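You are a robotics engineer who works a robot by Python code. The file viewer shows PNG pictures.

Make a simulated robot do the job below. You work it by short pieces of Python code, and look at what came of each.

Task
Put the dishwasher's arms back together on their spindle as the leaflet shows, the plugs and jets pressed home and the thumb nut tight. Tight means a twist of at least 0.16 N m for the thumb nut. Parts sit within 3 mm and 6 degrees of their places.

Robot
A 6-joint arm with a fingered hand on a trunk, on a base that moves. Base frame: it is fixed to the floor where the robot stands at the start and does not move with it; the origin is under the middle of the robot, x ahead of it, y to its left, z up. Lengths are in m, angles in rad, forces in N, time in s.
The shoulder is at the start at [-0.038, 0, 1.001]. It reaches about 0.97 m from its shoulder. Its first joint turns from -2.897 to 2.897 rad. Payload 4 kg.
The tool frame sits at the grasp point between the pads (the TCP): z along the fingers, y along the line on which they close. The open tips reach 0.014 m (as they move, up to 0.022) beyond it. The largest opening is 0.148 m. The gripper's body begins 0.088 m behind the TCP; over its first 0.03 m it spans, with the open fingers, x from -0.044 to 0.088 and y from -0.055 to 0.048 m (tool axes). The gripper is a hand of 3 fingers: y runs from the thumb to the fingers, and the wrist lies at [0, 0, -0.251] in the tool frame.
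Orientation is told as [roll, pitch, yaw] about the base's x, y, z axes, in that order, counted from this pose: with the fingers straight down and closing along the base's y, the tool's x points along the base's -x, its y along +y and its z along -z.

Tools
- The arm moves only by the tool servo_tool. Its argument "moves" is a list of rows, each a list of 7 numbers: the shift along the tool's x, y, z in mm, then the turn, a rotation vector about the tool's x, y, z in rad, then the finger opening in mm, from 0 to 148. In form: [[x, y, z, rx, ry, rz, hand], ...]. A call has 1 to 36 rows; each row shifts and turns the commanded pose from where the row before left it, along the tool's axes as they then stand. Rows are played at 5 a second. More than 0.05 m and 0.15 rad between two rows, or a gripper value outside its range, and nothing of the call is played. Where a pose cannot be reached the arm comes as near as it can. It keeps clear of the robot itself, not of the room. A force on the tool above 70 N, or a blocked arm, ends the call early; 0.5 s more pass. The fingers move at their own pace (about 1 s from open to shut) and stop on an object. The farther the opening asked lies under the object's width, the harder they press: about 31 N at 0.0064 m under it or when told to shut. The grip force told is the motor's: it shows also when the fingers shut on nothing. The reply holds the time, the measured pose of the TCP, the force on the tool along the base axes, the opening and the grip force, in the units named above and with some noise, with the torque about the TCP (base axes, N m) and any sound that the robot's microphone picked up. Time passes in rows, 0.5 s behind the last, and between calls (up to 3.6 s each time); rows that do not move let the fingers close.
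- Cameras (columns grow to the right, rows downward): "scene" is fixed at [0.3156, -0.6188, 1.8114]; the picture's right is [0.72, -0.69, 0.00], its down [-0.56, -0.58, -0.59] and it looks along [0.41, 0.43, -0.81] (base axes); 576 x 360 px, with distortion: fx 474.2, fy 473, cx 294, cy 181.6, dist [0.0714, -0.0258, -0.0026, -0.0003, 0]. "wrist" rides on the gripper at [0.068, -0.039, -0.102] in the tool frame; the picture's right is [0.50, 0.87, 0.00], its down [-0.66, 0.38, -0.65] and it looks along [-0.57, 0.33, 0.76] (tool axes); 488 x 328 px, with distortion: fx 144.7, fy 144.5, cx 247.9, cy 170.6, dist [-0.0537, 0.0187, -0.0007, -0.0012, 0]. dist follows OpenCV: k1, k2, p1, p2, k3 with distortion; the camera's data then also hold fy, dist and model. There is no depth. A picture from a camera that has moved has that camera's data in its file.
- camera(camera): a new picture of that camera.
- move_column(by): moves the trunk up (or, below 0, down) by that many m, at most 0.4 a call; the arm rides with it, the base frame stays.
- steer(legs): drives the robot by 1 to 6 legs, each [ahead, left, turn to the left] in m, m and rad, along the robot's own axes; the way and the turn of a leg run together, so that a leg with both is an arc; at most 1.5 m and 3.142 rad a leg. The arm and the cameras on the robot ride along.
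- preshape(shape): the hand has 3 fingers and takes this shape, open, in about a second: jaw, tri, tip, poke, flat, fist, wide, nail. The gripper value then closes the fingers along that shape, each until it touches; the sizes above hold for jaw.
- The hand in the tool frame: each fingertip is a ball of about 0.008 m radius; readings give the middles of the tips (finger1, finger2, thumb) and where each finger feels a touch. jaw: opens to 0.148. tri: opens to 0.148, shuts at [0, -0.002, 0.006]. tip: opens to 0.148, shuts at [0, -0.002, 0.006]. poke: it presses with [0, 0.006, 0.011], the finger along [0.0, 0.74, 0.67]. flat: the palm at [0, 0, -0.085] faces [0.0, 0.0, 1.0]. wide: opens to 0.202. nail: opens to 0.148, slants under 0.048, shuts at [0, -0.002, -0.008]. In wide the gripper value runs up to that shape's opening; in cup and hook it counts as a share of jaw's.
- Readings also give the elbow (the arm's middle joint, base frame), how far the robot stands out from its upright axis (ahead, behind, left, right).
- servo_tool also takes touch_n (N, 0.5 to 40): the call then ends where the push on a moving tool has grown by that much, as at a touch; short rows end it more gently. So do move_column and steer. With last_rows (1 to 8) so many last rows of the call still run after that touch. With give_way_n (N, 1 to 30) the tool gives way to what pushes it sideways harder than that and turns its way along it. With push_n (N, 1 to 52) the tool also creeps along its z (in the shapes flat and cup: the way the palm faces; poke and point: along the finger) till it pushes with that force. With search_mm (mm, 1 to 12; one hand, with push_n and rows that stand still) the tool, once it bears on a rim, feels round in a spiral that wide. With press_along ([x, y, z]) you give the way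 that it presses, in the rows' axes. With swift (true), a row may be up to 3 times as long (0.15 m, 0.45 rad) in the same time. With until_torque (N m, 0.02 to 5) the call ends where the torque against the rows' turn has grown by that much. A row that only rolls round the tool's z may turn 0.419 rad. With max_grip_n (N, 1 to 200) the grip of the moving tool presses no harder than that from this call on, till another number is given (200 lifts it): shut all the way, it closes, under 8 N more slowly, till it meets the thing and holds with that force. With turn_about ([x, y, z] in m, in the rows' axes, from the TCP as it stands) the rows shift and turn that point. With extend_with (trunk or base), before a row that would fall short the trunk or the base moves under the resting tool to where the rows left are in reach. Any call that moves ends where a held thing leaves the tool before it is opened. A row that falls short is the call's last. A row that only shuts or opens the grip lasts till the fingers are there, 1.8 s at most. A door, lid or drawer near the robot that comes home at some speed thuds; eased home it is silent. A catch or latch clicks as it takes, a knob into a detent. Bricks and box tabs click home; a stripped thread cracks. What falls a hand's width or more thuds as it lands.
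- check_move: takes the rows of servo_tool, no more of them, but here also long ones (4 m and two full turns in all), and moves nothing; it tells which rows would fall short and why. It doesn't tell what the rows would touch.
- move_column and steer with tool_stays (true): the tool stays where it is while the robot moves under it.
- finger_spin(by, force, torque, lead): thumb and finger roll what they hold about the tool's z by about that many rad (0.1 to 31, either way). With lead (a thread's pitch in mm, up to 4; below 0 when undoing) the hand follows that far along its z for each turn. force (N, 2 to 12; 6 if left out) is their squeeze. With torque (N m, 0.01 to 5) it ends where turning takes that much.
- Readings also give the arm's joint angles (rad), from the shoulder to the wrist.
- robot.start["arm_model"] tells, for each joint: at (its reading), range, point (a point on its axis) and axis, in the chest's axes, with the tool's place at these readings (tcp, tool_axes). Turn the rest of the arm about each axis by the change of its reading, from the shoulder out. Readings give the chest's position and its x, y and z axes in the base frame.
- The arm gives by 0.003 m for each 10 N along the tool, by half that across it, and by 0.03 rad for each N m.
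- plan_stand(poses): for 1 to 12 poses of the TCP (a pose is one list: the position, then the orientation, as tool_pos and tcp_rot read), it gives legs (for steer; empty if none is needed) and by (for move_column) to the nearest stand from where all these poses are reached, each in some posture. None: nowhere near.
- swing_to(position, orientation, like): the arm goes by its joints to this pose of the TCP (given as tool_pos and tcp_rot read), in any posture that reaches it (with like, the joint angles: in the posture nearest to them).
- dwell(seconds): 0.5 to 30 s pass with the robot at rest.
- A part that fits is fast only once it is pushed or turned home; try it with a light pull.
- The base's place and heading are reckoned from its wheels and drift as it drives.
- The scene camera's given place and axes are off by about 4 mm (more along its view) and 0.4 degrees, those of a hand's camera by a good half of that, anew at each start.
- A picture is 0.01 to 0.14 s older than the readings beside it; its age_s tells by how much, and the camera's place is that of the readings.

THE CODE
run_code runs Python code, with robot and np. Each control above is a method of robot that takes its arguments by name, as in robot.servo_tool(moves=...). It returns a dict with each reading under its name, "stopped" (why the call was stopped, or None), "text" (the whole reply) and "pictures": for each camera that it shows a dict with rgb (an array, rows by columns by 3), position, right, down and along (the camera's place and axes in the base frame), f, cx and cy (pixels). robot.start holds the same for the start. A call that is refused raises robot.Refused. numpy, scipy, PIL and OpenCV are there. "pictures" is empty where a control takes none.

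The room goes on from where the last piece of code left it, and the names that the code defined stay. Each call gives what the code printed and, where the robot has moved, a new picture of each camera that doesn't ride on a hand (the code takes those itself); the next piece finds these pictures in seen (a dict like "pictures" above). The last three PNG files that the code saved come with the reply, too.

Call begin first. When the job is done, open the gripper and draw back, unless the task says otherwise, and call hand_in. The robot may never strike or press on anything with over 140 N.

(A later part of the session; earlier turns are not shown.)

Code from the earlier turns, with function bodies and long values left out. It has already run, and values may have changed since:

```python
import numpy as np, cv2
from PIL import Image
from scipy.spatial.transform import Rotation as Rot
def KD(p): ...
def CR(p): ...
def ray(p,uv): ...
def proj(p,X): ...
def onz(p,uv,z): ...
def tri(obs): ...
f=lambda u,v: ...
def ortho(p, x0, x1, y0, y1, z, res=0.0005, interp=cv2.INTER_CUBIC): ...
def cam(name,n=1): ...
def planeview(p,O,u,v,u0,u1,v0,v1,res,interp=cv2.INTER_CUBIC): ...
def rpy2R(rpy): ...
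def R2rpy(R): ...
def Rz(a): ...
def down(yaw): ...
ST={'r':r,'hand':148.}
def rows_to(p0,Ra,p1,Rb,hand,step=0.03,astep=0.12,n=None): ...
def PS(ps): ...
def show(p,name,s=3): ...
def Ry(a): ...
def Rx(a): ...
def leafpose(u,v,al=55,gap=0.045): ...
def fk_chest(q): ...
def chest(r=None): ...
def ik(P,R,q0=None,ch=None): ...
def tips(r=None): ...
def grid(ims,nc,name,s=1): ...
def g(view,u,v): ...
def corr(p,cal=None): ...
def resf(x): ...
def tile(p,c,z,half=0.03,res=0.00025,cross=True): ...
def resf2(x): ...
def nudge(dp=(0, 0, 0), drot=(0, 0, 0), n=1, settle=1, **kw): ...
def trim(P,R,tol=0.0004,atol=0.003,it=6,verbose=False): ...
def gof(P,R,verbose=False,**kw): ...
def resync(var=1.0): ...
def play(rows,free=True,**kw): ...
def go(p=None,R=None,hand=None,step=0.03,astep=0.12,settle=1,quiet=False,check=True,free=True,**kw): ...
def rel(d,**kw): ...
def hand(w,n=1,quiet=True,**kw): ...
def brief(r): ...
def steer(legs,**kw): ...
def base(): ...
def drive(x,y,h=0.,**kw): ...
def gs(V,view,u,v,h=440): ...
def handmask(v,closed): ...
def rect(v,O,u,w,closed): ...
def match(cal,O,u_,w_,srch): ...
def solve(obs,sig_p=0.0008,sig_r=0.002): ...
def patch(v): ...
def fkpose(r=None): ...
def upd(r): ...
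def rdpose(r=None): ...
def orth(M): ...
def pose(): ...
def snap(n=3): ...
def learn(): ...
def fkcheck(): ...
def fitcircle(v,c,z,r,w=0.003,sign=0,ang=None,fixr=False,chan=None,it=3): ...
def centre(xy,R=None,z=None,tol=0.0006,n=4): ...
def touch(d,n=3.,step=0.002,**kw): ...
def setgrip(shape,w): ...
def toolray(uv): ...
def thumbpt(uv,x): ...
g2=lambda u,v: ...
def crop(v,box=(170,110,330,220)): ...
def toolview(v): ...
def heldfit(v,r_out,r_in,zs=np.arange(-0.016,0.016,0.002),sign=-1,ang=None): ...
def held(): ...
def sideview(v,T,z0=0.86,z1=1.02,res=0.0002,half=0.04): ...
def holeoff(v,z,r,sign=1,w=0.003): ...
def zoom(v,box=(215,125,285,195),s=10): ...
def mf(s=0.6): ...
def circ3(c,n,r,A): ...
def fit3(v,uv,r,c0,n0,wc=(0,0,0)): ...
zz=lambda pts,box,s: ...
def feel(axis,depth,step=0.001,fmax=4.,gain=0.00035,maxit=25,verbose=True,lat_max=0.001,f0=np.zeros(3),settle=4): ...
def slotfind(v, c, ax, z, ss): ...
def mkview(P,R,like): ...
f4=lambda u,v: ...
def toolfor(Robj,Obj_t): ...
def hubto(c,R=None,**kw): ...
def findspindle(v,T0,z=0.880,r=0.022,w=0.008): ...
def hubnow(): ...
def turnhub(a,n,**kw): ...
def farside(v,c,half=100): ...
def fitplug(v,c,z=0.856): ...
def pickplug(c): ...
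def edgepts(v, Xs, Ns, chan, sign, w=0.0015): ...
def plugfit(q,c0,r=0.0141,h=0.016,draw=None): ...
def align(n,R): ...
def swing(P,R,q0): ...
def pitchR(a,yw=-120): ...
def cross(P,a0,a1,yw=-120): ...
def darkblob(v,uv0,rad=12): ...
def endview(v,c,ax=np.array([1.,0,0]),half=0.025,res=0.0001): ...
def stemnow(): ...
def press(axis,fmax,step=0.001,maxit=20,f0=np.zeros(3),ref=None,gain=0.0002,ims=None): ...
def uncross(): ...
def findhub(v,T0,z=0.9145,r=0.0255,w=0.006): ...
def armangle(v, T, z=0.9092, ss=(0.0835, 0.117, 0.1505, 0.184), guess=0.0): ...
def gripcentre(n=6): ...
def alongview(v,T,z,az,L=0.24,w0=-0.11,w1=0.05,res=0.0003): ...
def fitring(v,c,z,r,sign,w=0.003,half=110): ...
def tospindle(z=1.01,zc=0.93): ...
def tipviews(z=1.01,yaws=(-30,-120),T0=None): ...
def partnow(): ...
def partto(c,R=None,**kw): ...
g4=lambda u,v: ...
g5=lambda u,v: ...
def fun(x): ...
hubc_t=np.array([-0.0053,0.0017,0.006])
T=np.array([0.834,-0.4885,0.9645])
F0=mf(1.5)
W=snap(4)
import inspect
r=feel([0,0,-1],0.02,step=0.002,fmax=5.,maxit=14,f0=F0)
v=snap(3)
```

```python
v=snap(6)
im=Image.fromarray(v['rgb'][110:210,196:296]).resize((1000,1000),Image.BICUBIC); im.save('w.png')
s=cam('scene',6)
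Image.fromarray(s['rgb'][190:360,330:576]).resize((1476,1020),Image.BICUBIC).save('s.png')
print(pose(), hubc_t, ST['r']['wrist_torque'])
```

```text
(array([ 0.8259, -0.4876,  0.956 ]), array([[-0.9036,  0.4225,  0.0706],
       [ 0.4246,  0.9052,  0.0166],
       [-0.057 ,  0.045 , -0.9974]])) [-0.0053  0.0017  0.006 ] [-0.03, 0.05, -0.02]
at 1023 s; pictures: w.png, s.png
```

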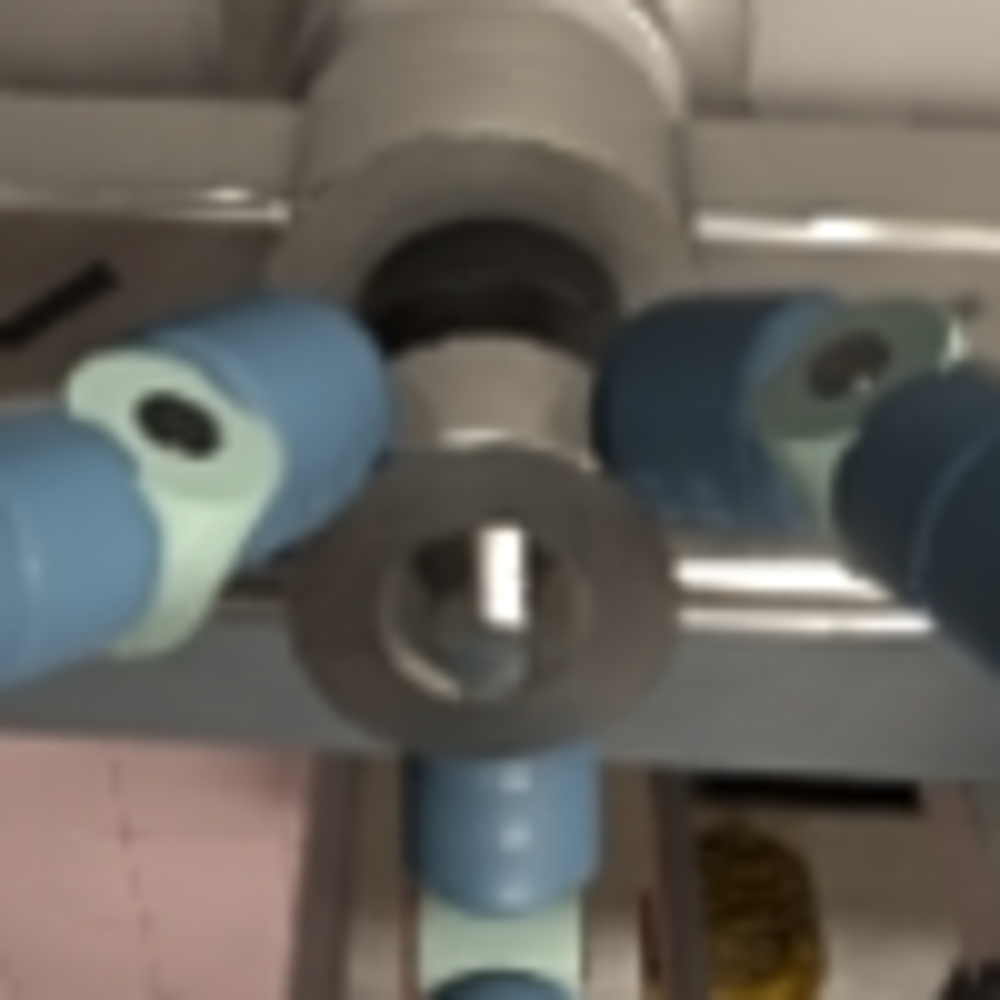

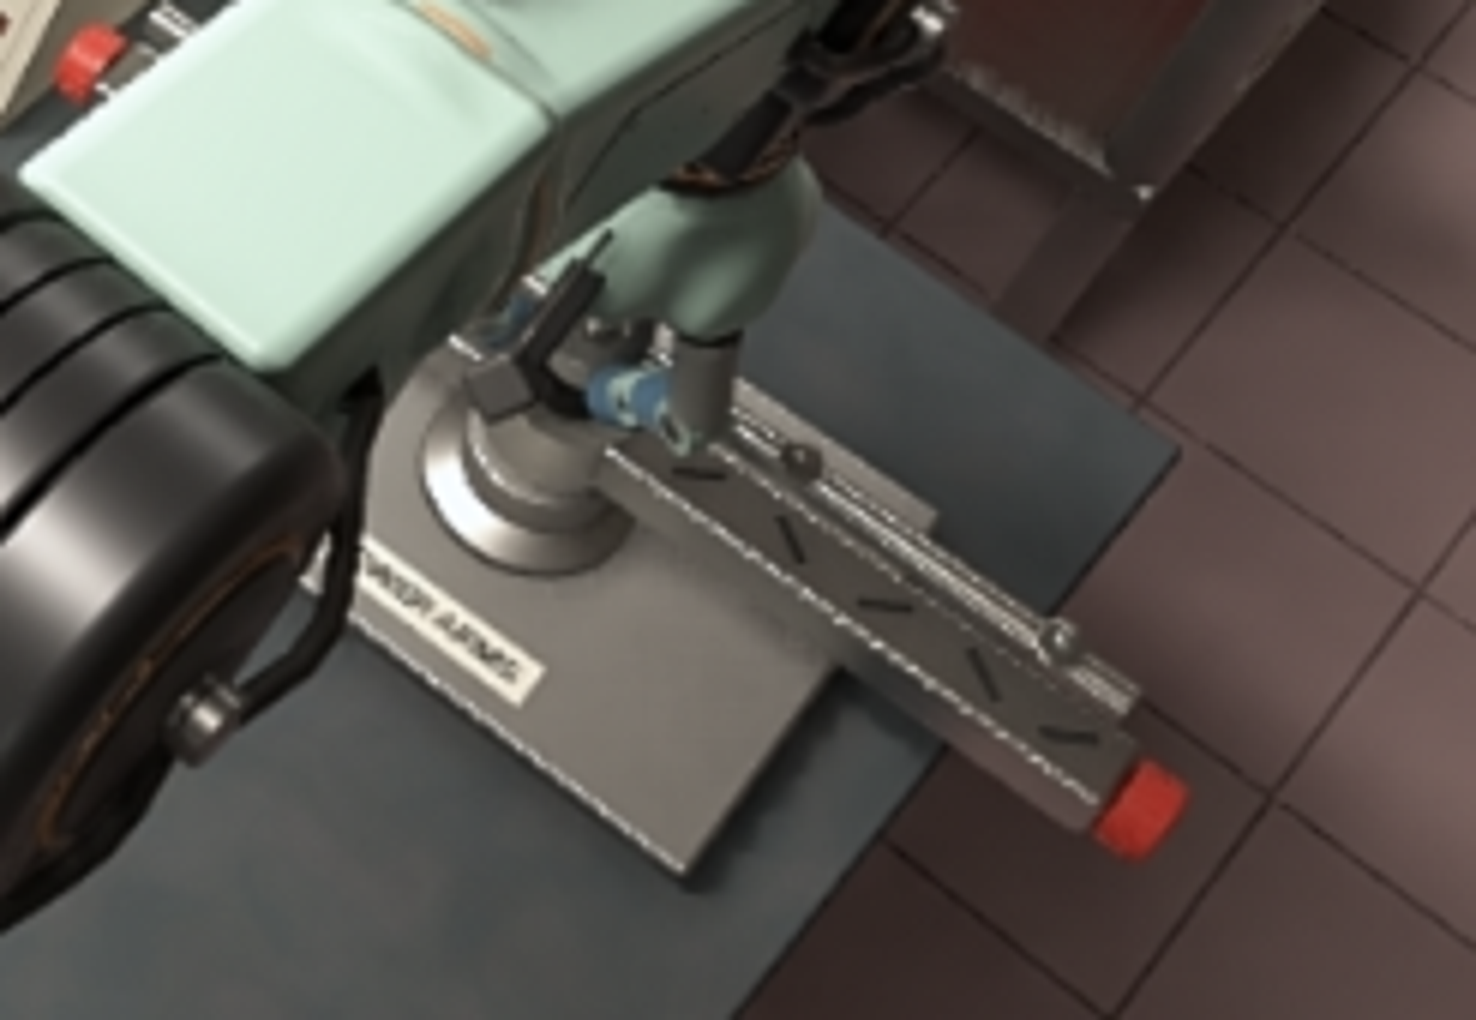

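```python
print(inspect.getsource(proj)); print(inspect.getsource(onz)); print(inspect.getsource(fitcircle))
Q=[];Fs=[]
for i in range(12):
    r=upd(robot.dwell(seconds=0.5)); Q.append(r['wrist_torque']); Fs.append(r['mean force'])
print(np.mean(Q,0),np.std(Q,0),np.mean(Fs,0)-F0, r['touch'])
def zz(u,v_): return (196+(u+0.5)/10-0.5,110+(v_+0.5)/10-0.5)
for name,pt,zs in [('tip',(480,657),[0.9645]),('hubtopc',(485,600),[0.955,0.958,0.961,0.964]),('hubtopL',(290,600),[0.958,0.961]),('hubtopR',(680,600),[0.958,0.961]),('hubtop near',(485,445),[0.958,0.961]),('hubtop far',(485,760),[0.958,0.961]),('hub bot near',(485,335),[0.9255,0.93,0.935,0.94]),('spacer bot near',(490,218),[0.90,0.905,0.91]),('wash hub top near',(490,135),[0.90,0.905,0.91])]:
    for z in zs: print(name,z,onz(v,*zz(*pt),z))
```

```text
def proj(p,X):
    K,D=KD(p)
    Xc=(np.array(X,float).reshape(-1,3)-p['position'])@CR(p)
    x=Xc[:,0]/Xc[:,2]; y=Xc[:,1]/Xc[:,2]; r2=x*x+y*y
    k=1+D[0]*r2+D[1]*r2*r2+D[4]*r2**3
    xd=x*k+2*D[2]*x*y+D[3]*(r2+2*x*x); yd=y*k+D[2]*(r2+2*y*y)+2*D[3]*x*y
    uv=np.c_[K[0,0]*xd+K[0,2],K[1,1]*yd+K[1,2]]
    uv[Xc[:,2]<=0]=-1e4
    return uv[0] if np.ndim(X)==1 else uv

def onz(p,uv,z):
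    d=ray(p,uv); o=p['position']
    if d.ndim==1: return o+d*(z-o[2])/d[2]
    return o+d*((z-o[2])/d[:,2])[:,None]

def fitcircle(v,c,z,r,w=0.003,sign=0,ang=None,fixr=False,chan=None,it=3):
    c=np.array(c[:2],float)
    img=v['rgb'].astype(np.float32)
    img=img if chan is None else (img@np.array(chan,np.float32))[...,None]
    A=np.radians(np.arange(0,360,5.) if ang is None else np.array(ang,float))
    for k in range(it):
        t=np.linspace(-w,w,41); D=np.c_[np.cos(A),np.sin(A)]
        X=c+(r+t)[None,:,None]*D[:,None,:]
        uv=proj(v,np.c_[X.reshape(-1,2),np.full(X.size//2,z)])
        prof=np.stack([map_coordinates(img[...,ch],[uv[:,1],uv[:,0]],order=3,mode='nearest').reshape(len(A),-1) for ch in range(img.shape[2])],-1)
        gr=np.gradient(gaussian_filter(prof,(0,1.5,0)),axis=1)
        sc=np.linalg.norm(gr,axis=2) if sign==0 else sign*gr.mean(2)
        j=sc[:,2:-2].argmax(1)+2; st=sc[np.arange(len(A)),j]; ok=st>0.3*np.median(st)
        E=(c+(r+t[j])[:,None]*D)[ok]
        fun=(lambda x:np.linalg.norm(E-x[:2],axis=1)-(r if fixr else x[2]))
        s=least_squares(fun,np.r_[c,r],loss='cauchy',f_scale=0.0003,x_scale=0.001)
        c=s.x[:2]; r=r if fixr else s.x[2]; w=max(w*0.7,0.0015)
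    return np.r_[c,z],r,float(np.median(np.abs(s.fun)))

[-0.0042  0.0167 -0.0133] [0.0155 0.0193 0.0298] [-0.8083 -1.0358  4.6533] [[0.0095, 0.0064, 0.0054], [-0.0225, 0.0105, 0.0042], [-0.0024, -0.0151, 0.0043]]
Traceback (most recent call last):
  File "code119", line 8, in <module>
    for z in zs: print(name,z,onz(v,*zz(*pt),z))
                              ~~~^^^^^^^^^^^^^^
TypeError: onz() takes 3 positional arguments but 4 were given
at 1029 s; pictures: scene
```

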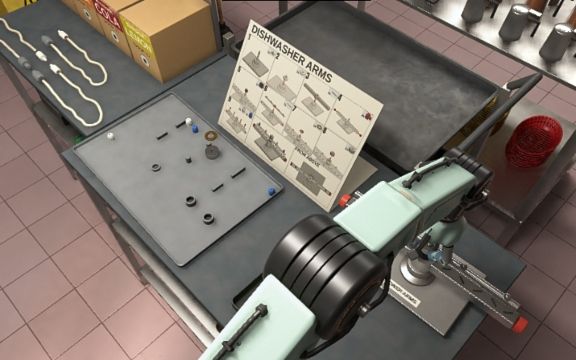

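```python
for name,pt,zs in [('tip',(480,657),[0.9645]),('hubtopc',(485,600),[0.955,0.958,0.961,0.964]),('hubtopL',(290,600),[0.958,0.961]),('hubtopR',(680,600),[0.958,0.961]),('hubtop near',(485,445),[0.958,0.961]),('hubtop far',(485,760),[0.958,0.961]),('hub bot near',(485,335),[0.9255,0.93,0.935,0.94]),('spacer bot near',(490,218),[0.90,0.905,0.91]),('wash hub top near',(490,135),[0.90,0.905,0.91])]:
    for z in zs: print(name,z,onz(v,zz(*pt),z))
print(v['position'])
Tn=onz(v,zz(480,657),0.9645)
Image.fromarray(sideview(v,Tn,0.86,0.99,0.00015,0.04)).save('w.png')
```

```text
tip 0.9645 [ 0.8335 -0.4894  0.9645]
hubtopc 0.955 [ 0.8358 -0.4888  0.955 ]
hubtopc 0.958 [ 0.8328 -0.489   0.958 ]
hubtopc 0.961 [ 0.8298 -0.4892  0.961 ]
hubtopc 0.964 [ 0.8268 -0.4894  0.964 ]
hubtopL 0.958 [ 0.8341 -0.5067  0.958 ]
hubtopL 0.961 [ 0.8311 -0.5064  0.961 ]
hubtopR 0.958 [ 0.8314 -0.4712  0.958 ]
hubtopR 0.961 [ 0.8285 -0.472   0.961 ]
hubtop near 0.958 [ 0.8148 -0.4902  0.958 ]
hubtop near 0.961 [ 0.8123 -0.4904  0.961 ]
hubtop far 0.958 [ 0.856  -0.4875  0.958 ]
hubtop far 0.961 [ 0.8523 -0.4877  0.961 ]
hub bot near 0.9255 [ 0.8263 -0.4897  0.9255]
hub bot near 0.93 [ 0.8232 -0.4899  0.93  ]
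hub bot near 0.935 [ 0.8198 -0.4901  0.935 ]
hub bot near 0.94 [ 0.8163 -0.4903  0.94  ]
spacer bot near 0.9 [ 0.8274 -0.4893  0.9   ]
spacer bot near 0.905 [ 0.8245 -0.4894  0.905 ]
spacer bot near 0.91 [ 0.8216 -0.4896  0.91  ]
wash hub top near 0.9 [ 0.817 -0.49   0.9  ]
wash hub top near 0.905 [ 0.8144 -0.4901  0.905 ]
wash hub top near 0.91 [ 0.8119 -0.4903  0.91  ]
[ 0.7396 -0.4946  1.0514]
at 1029 s; pictures: w.png
```

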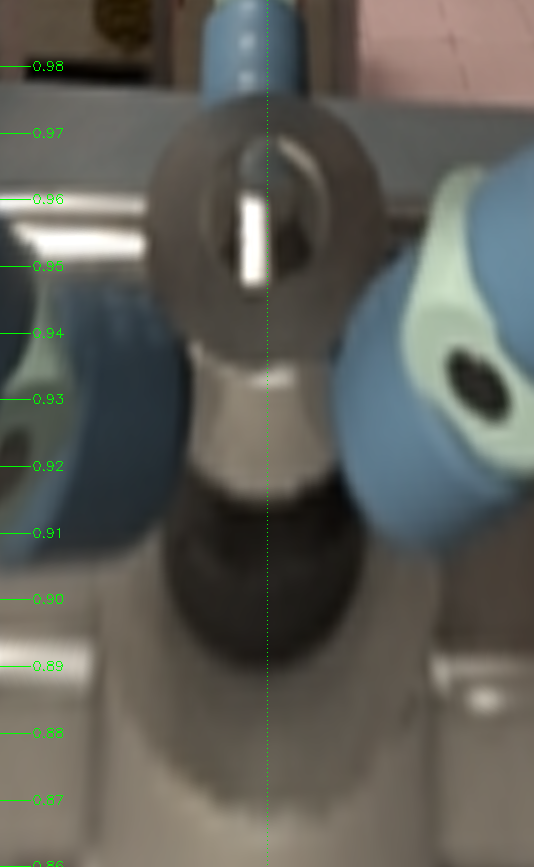

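```python
def turn_about(c,w,dp=(0,0,0),settle=4):
    P,R=pose(); Rw=Rot.from_rotvec(w).as_matrix()
    d=(c+Rw@(P-c))-P+np.array(dp)
    r=nudge(d,w,settle=settle); resync(); return r
for i in range(3):
    c=hubnow()+[0,0,-0.006]
    F=mf(0.6)-F0
    r=turn_about(c,[0,np.radians(2),0],dp=(F[0]*0.0003,F[1]*0.0003,0))
    print(hubnow(),np.round(np.array(r['mean force'])-F0,1),r['wrist_torque'],r['tcp_rot'],r['width'])
v=snap(6)
Image.fromarray(sideview(v,Tn,0.86,0.99,0.00015,0.04)).save('w.png')
```

```text
[ 0.8316 -0.4885  0.9503] [1.3 0.3 4.2] [-0.02, -0.02, 0.03] [0.025, -0.033, -0.438] 0.0314
[ 0.8319 -0.4887  0.9483] [-2.2  0.9 -0.3] [0.05, 0.06, 0.0] [0.013, 0.008, -0.437] 0.0314
[ 0.8326 -0.488   0.9487] [-0.2  0.2  0.1] [-0.02, 0.01, 0.02] [0.001, 0.038, -0.439] 0.0314
at 1035 s; pictures: scene, w.png
```

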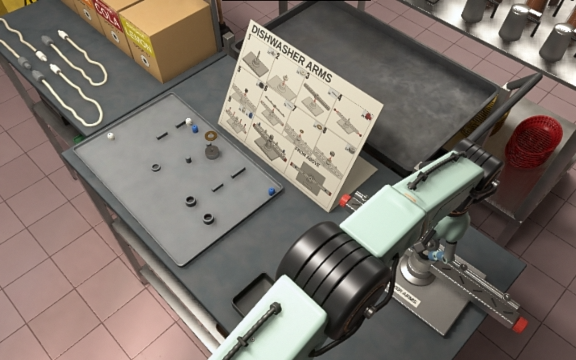

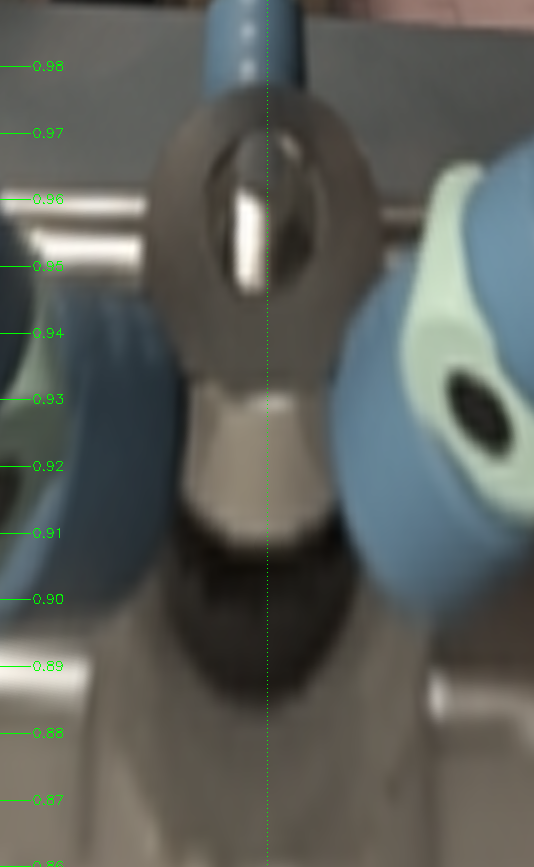

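```python
r=feel([0,0,-1],0.02,step=0.002,fmax=5.,maxit=14,f0=F0)
print(hubnow(), r['wrist_torque'])
v=snap(6)
Image.fromarray(sideview(v,Tn,0.86,0.99,0.00015,0.04)).save('w.png'); show(v,'w2.png',3)
```

```text
[ 0.   0.  -1.5] [ 0.8276 -0.488   0.9547] [-1.5  1.6  0.6] 0.0313 16.0 []
   [-0.5  0.6 -1.3] [ 0.8271 -0.4874  0.9529] [-0.7  0.9  0.4] 0.0314 15.9 []
   [-0.2  0.3 -1.4] [ 0.8266 -0.4875  0.9516] [ 1.  -0.5  1.1] 0.0313 15.8 []
   [ 0.4 -0.2 -1.2] [ 0.8271 -0.4874  0.9505] [1.7 0.4 1.8] 0.031 16.0 []
   [ 0.6  0.1 -1. ] [ 0.827  -0.4874  0.9494] [0.8 0.4 0.4] 0.0297 16.2 []
   [ 0.3  0.1 -1.4] [ 0.8265 -0.4875  0.9482] [ 0.9 -0.8  1.3] 0.0302 16.4 []
   [ 0.3 -0.3 -1.1] [ 0.8267 -0.4875  0.9475] [-0.   0.   1.4] 0.0302 15.7 []
   [ 0.   0.  -1.1] [ 0.8273 -0.4875  0.9461] [-0.2 -0.1  2.2] 0.0302 16.2 []
   [ 0.   0.  -0.8] [ 0.8273 -0.4876  0.9446] [-1.3 -1.3  1.8] 0.0301 16.2 []
   [-0.5 -0.5 -0.9] [ 0.827  -0.4875  0.9449] [-0.6 -0.6  2.7] 0.0302 16.0 []
   [-0.2 -0.2 -0.7] [ 0.827  -0.4875  0.9428] [-0.1 -0.4  1.5] 0.0302 15.9 []
   [-0.  -0.2 -1.1] [ 0.8272 -0.4882  0.9434] [1.5 1.4 1.7] 0.0302 16.1 []
   [ 0.5  0.5 -1. ] [ 0.8272 -0.4875  0.9421] [-0.8 -0.4  1.8] 0.0301 16.7 []
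   [-0.3 -0.1 -1. ] [ 0.8264 -0.4876  0.9411] [ 1.7 -1.2  3.8] 0.0302 16.0 []
[ 0.8318 -0.4882  0.9349] [0.0, 0.01, 0.0]
at 1057 s; pictures: scene, w.png, w2.png
```

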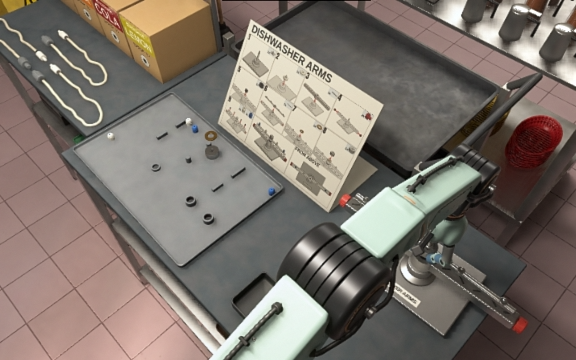

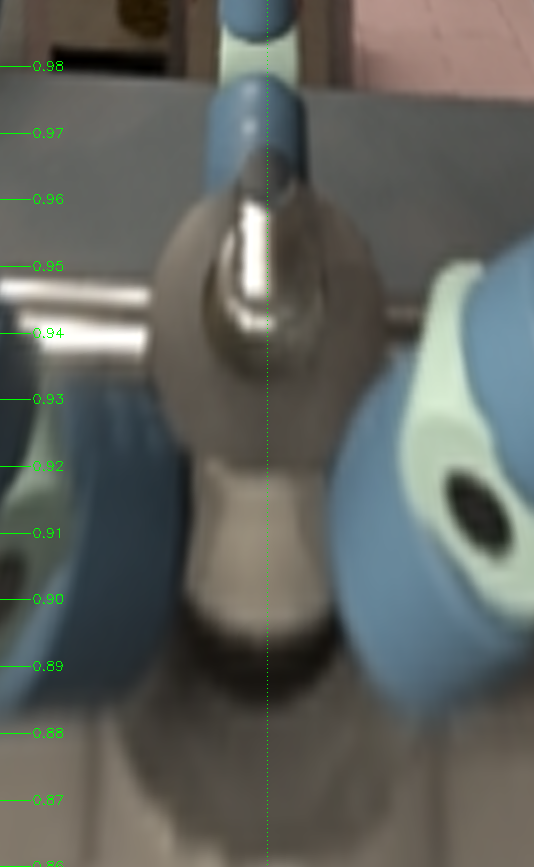

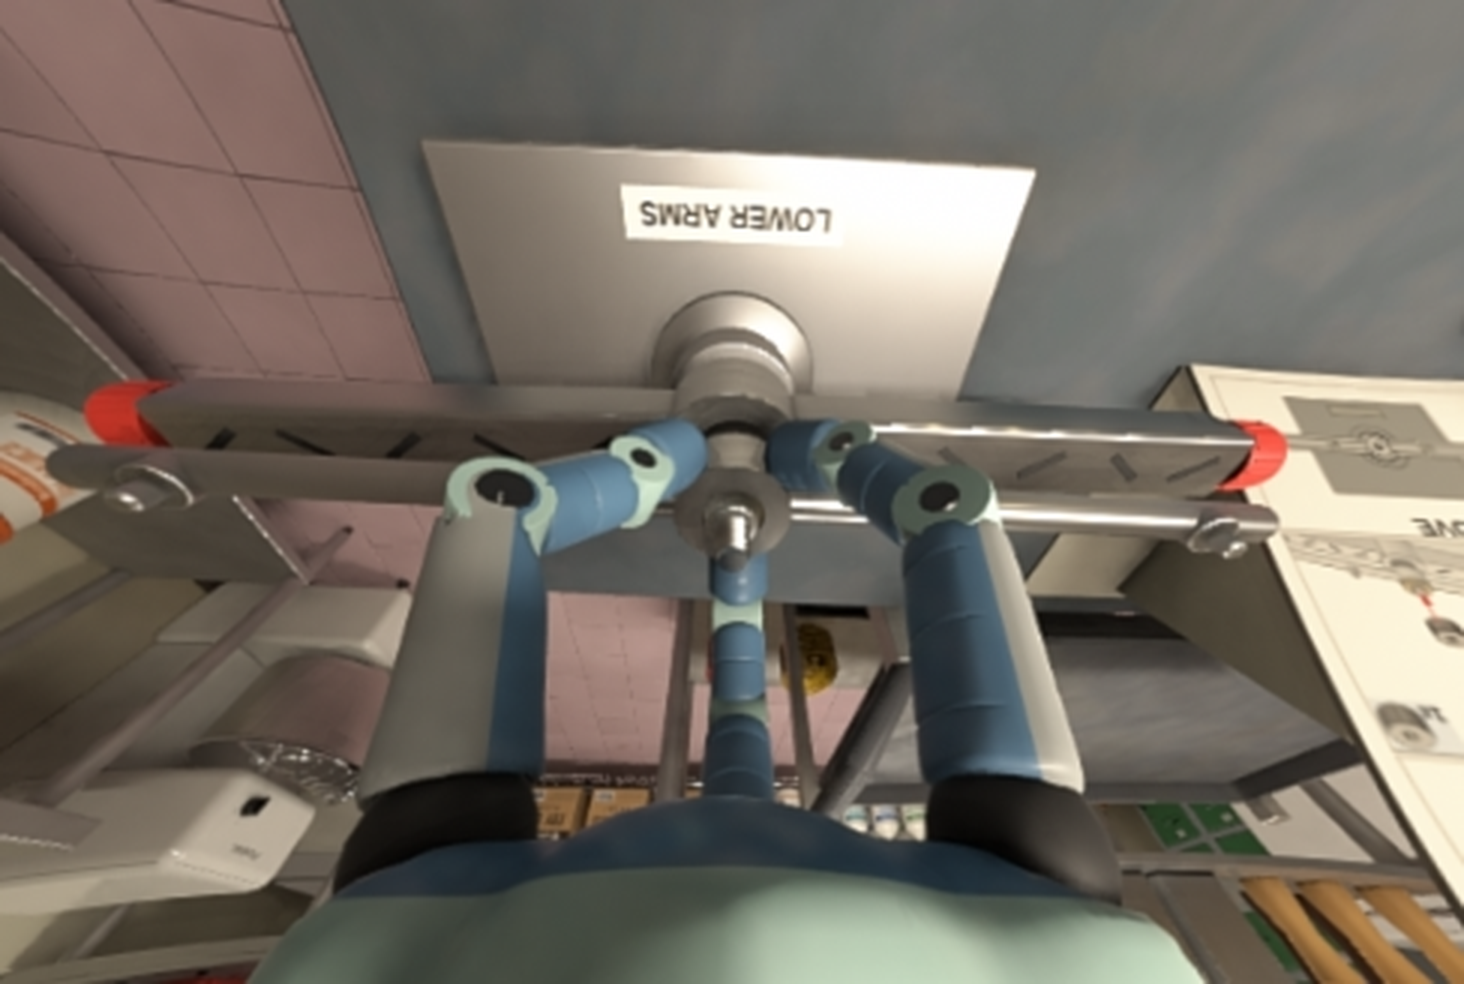

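```python
r=press([0,0,-1],8,step=0.001,maxit=6,f0=F0,ref=hubnow)
v=snap(5)
a=alongview(v,Tn,0.934,93.3,L=0.24,w0=-0.05,w1=0.05); b=alongview(v,Tn,0.90,93.3,L=0.24,w0=-0.05,w1=0.05); c=alongview(v,Tn,0.826,93.3,L=0.24,w0=-0.11,w1=0.0)
Image.fromarray(np.vstack([a,b,c])).save('w.png')
```

```text
[ 832.4 -488.1  935.4] [ 0.6 -0.2  6.5] [-0.01, 0.01, 0.04] 0.031 15.8 []
   [ 831.8 -488.1  934.1] [ 0.8 -0.2  7.9] [-0.01, 0.06, -0.05] 0.0311 15.9 []
   [ 831.7 -488.1  934.2] [ 0.5 -0.2  8.4] [-0.01, 0.08, -0.01] 0.0308 15.9 []
at 1061 s; pictures: scene, w.png
```

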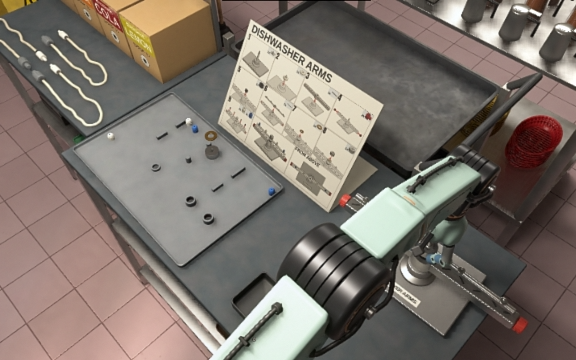

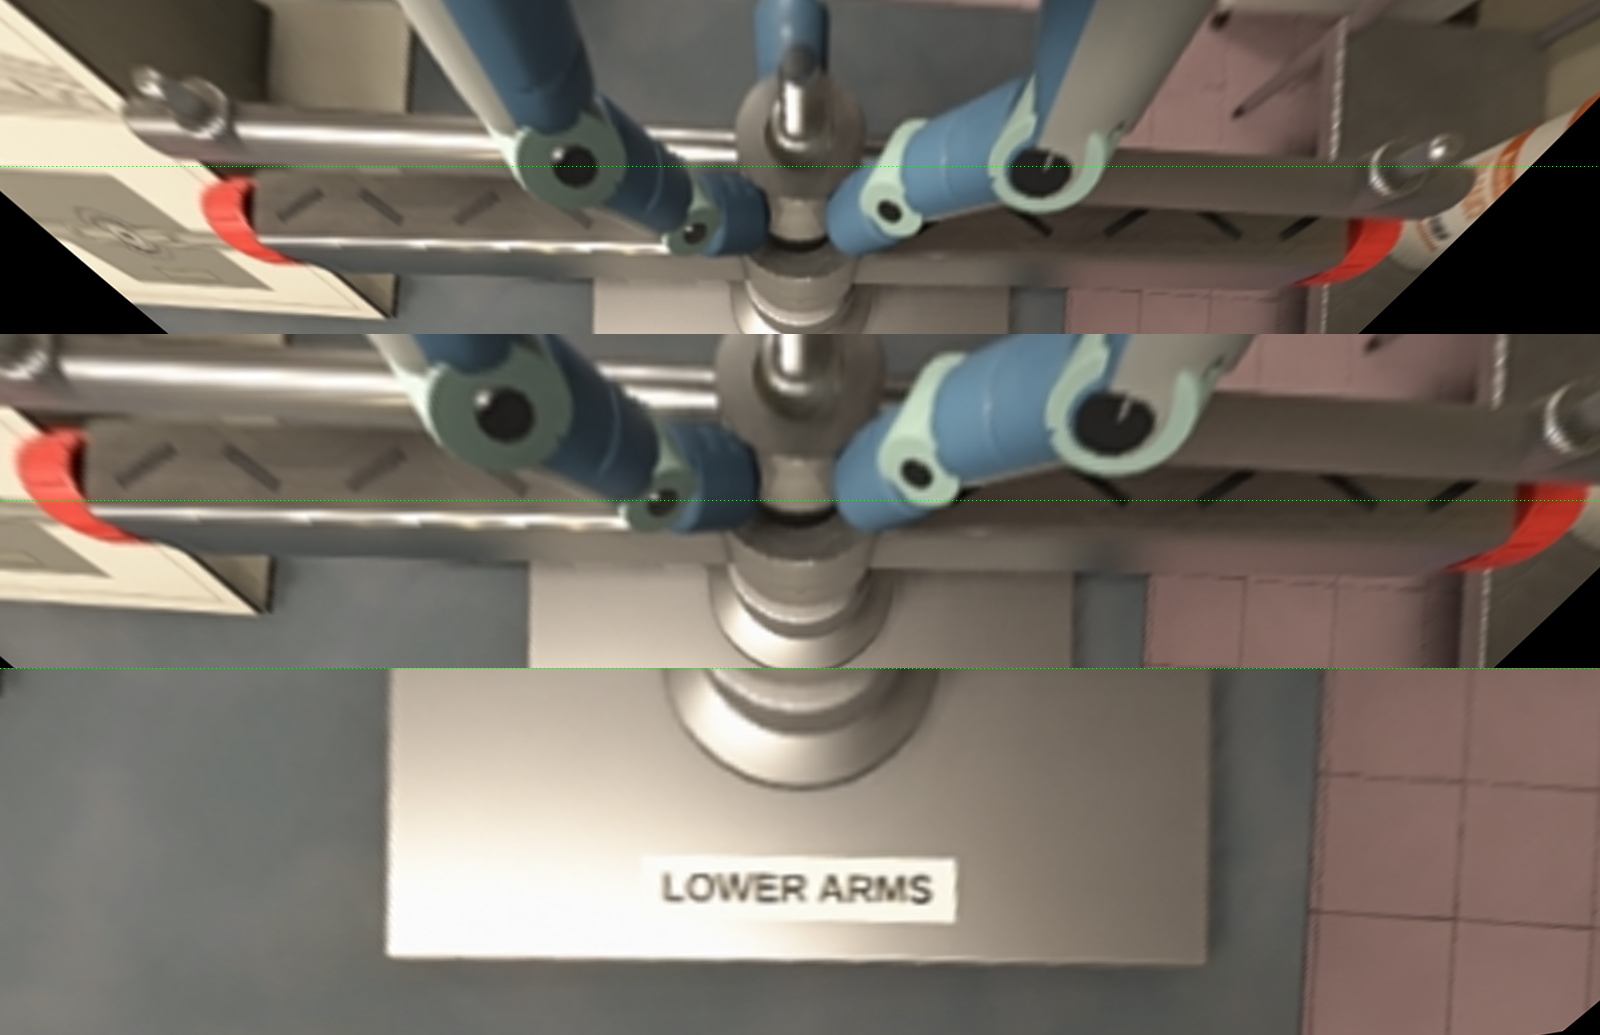

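```python
r=nudge((0,0,0.0015),settle=3); resync(); print(np.array(r['mean force'])-F0)
r=hand(28,2,max_grip_n=5); print(held())
r=hand(40,2); print(held())
r=hand(56,3); print(held(), r['wrist_force'])
resync()
rel([0,0,0.04],step=0.008,quiet=True)
V=tipviews(1.01,(-26.7,),T0=Tn)
v=V[0]
a=alongview(v,Tn,0.934,93.3,L=0.24,w0=-0.05,w1=0.05); b=alongview(v,Tn,0.90,93.3,L=0.24,w0=-0.05,w1=0.05); c=alongview(v,Tn,0.826,93.3,L=0.24,w0=-0.11,w1=0.0)
Image.fromarray(np.vstack([a,b,c])).save('w.png')
Image.fromarray(sideview(v,Tn,0.86,0.99,0.00015,0.04)).save('w2.png')
```

```text
[-0.08  0.39  6.96]
(0.0312, 5.5, [[0.0091, 0.0066, 0.0067], [-0.0219, 0.0115, 0.0063], [-0.0024, -0.0146, 0.0045]])
(0.0394, 0.1, [None, [-0.0205, 0.0103, 0.0069], None])
(0.0553, 0.1, None) [-1.1, -0.4, -0.2]
at 1070 s; pictures: scene, t.png, w.png, w2.png
```

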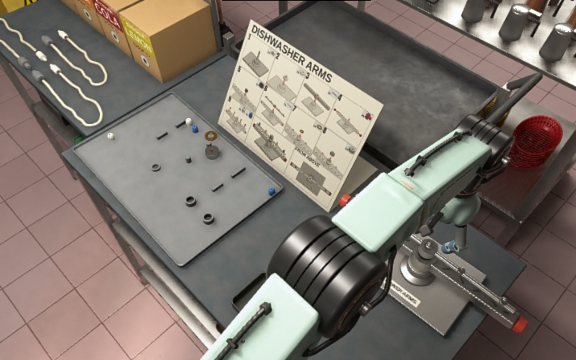

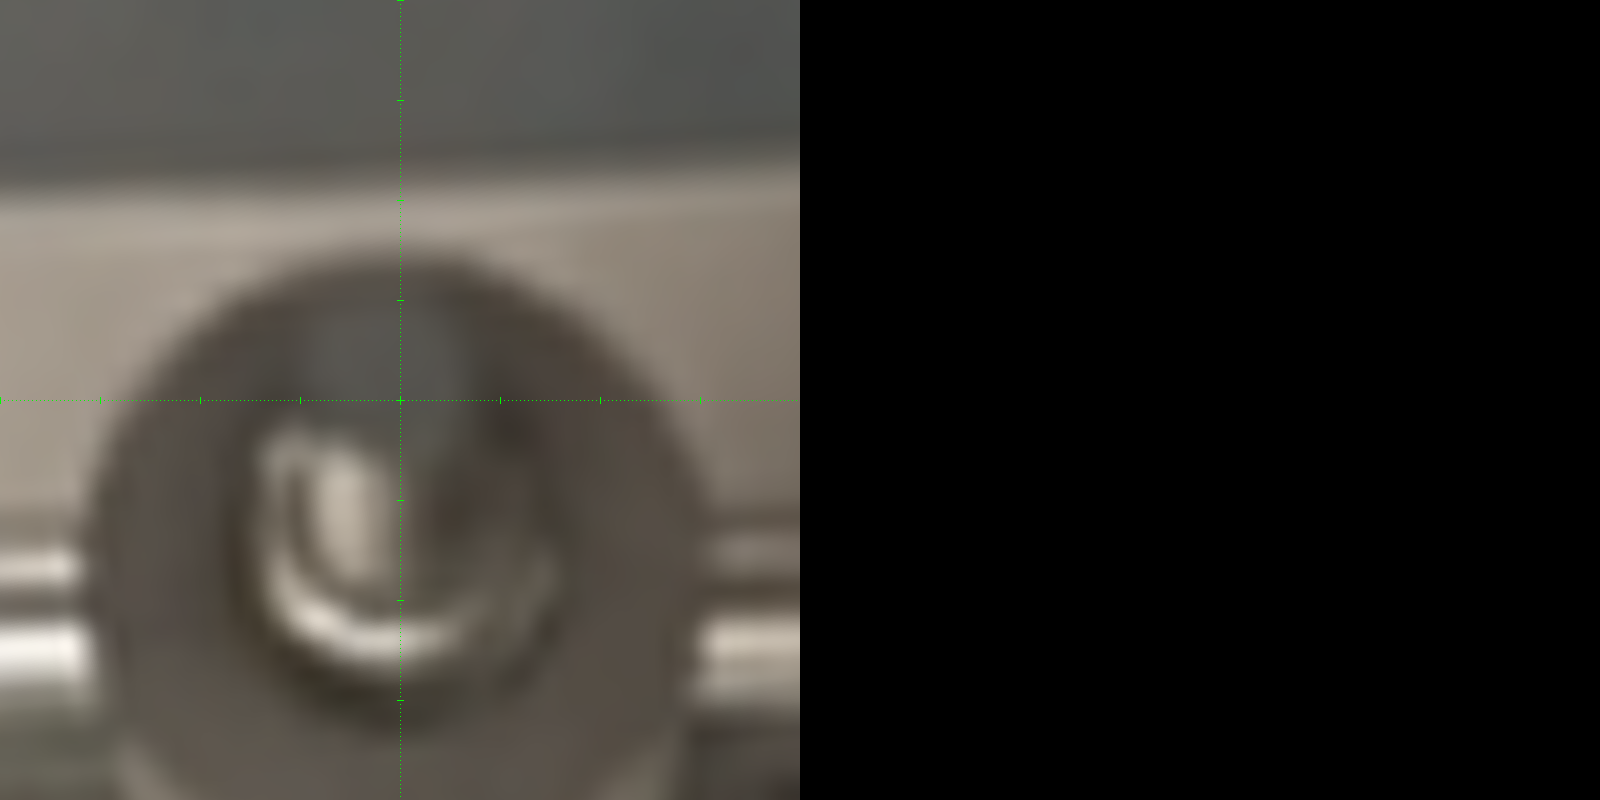

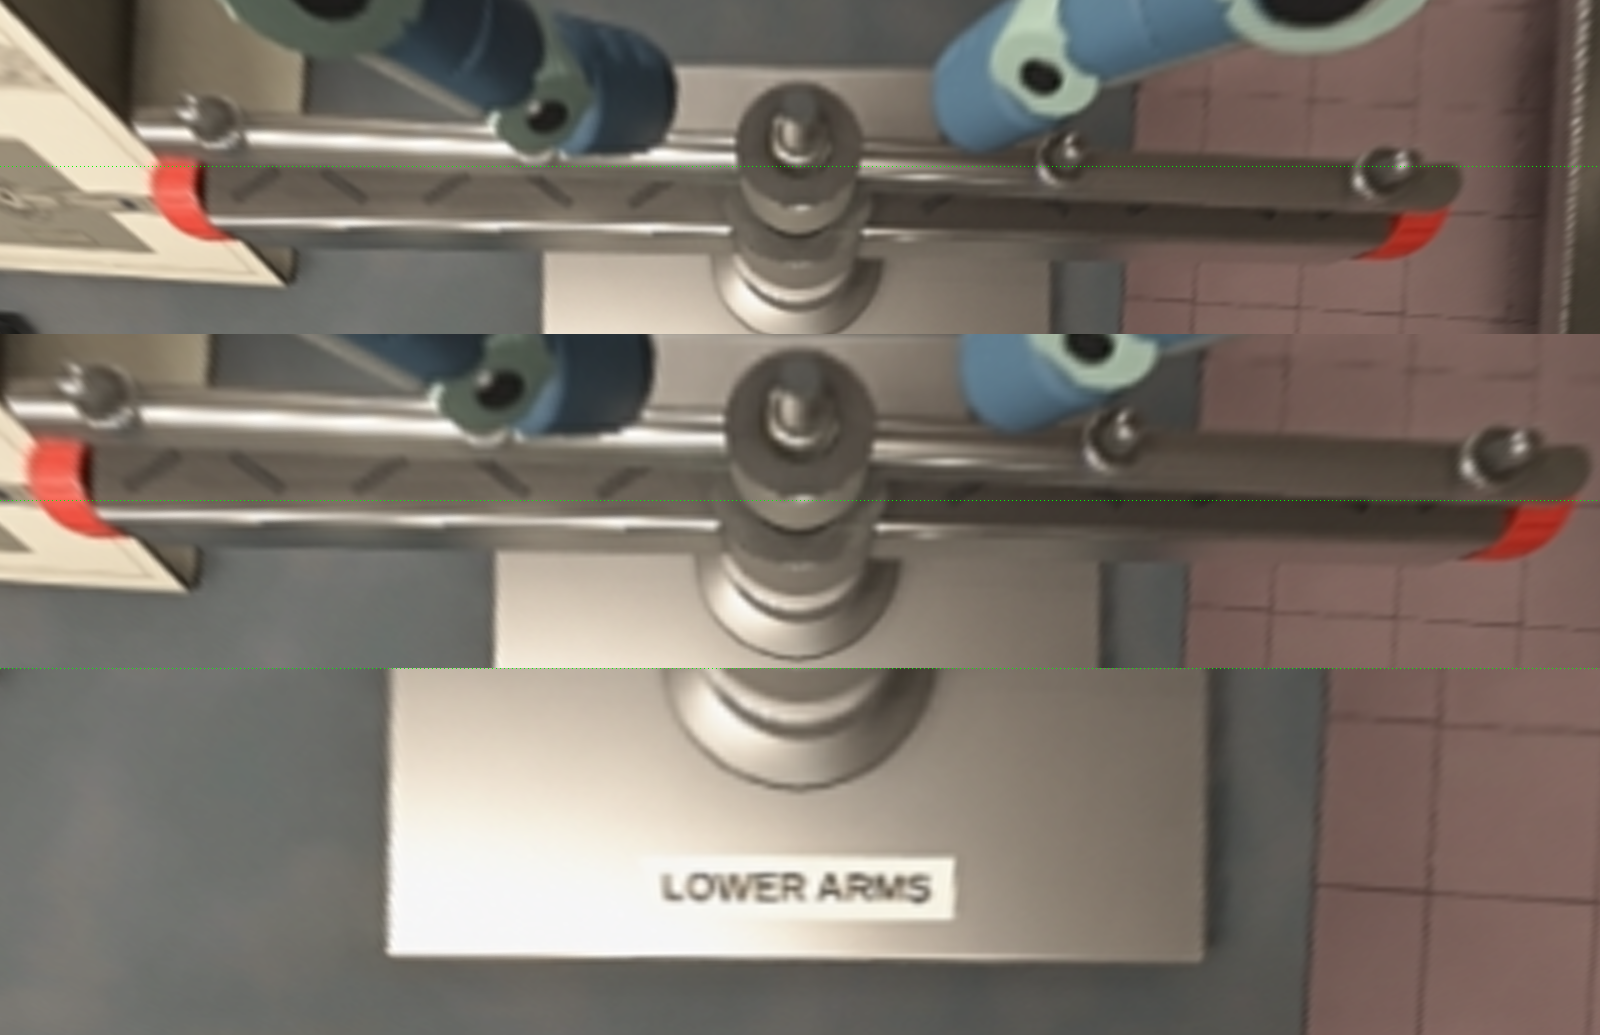

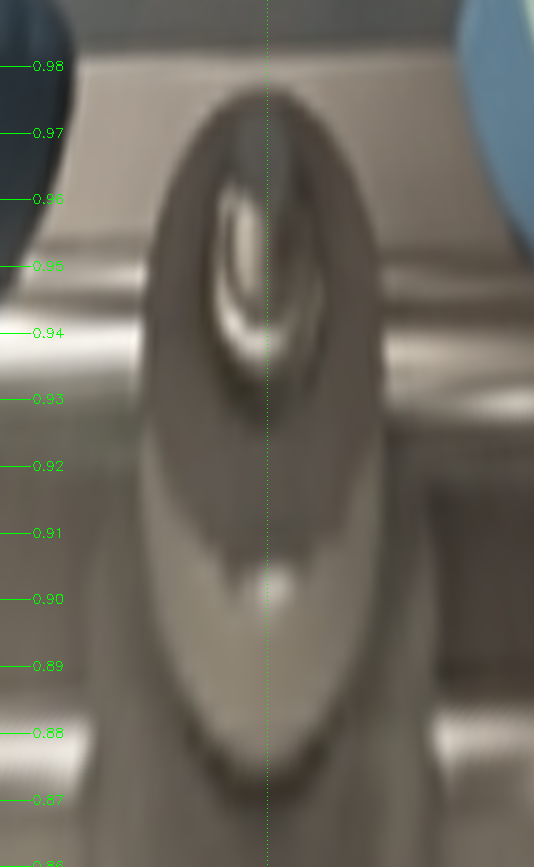

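```python
def totray(y,x=0.14):
    P=ST['cmd'][0]; b=base()
    go([P[0],P[1],max(P[2],1.01)],step=0.02,quiet=True)
    go([b[0]+0.47,b[1],1.01],down(np.radians(-60)),step=0.03,quiet=True)
    drive(x,y)
    print(base())
totray(0.165)
hand(90,1,max_grip_n=16)
BW=np.array([0.764,0.165,0.827])
V=[]
for yw in (-30,-120):
    go([0.745,0.16,0.90],down(np.radians(yw)),step=0.025,quiet=True,settle=2); V.append(snap(4))
grid([tile(v,[0.745,0.16],0.827,0.1,0.00025) for v in V],2,'t.png')
show(V[0],'w.png',3)
```

```text
dt 6.0 base [0.1389, 0.1672, 0.007] [0.538, 0.26, 0.351, 0.26] [-0.309, 0.008]
clock=1078.2 tool_pos=[0.6092, 0.1575, 1.0088] tcp_rot=[-0.001, -0.004, -1.062] wrist_force=[-0.1, 0.0, -0.2] wrist_torque=[0.04, 0.04, 0.01] width=0.0556 gripper_force=0.1 | stopped: None
[0.1389 0.1672 0.007 ]
at 1084 s; pictures: scene, t.png, w.png
```

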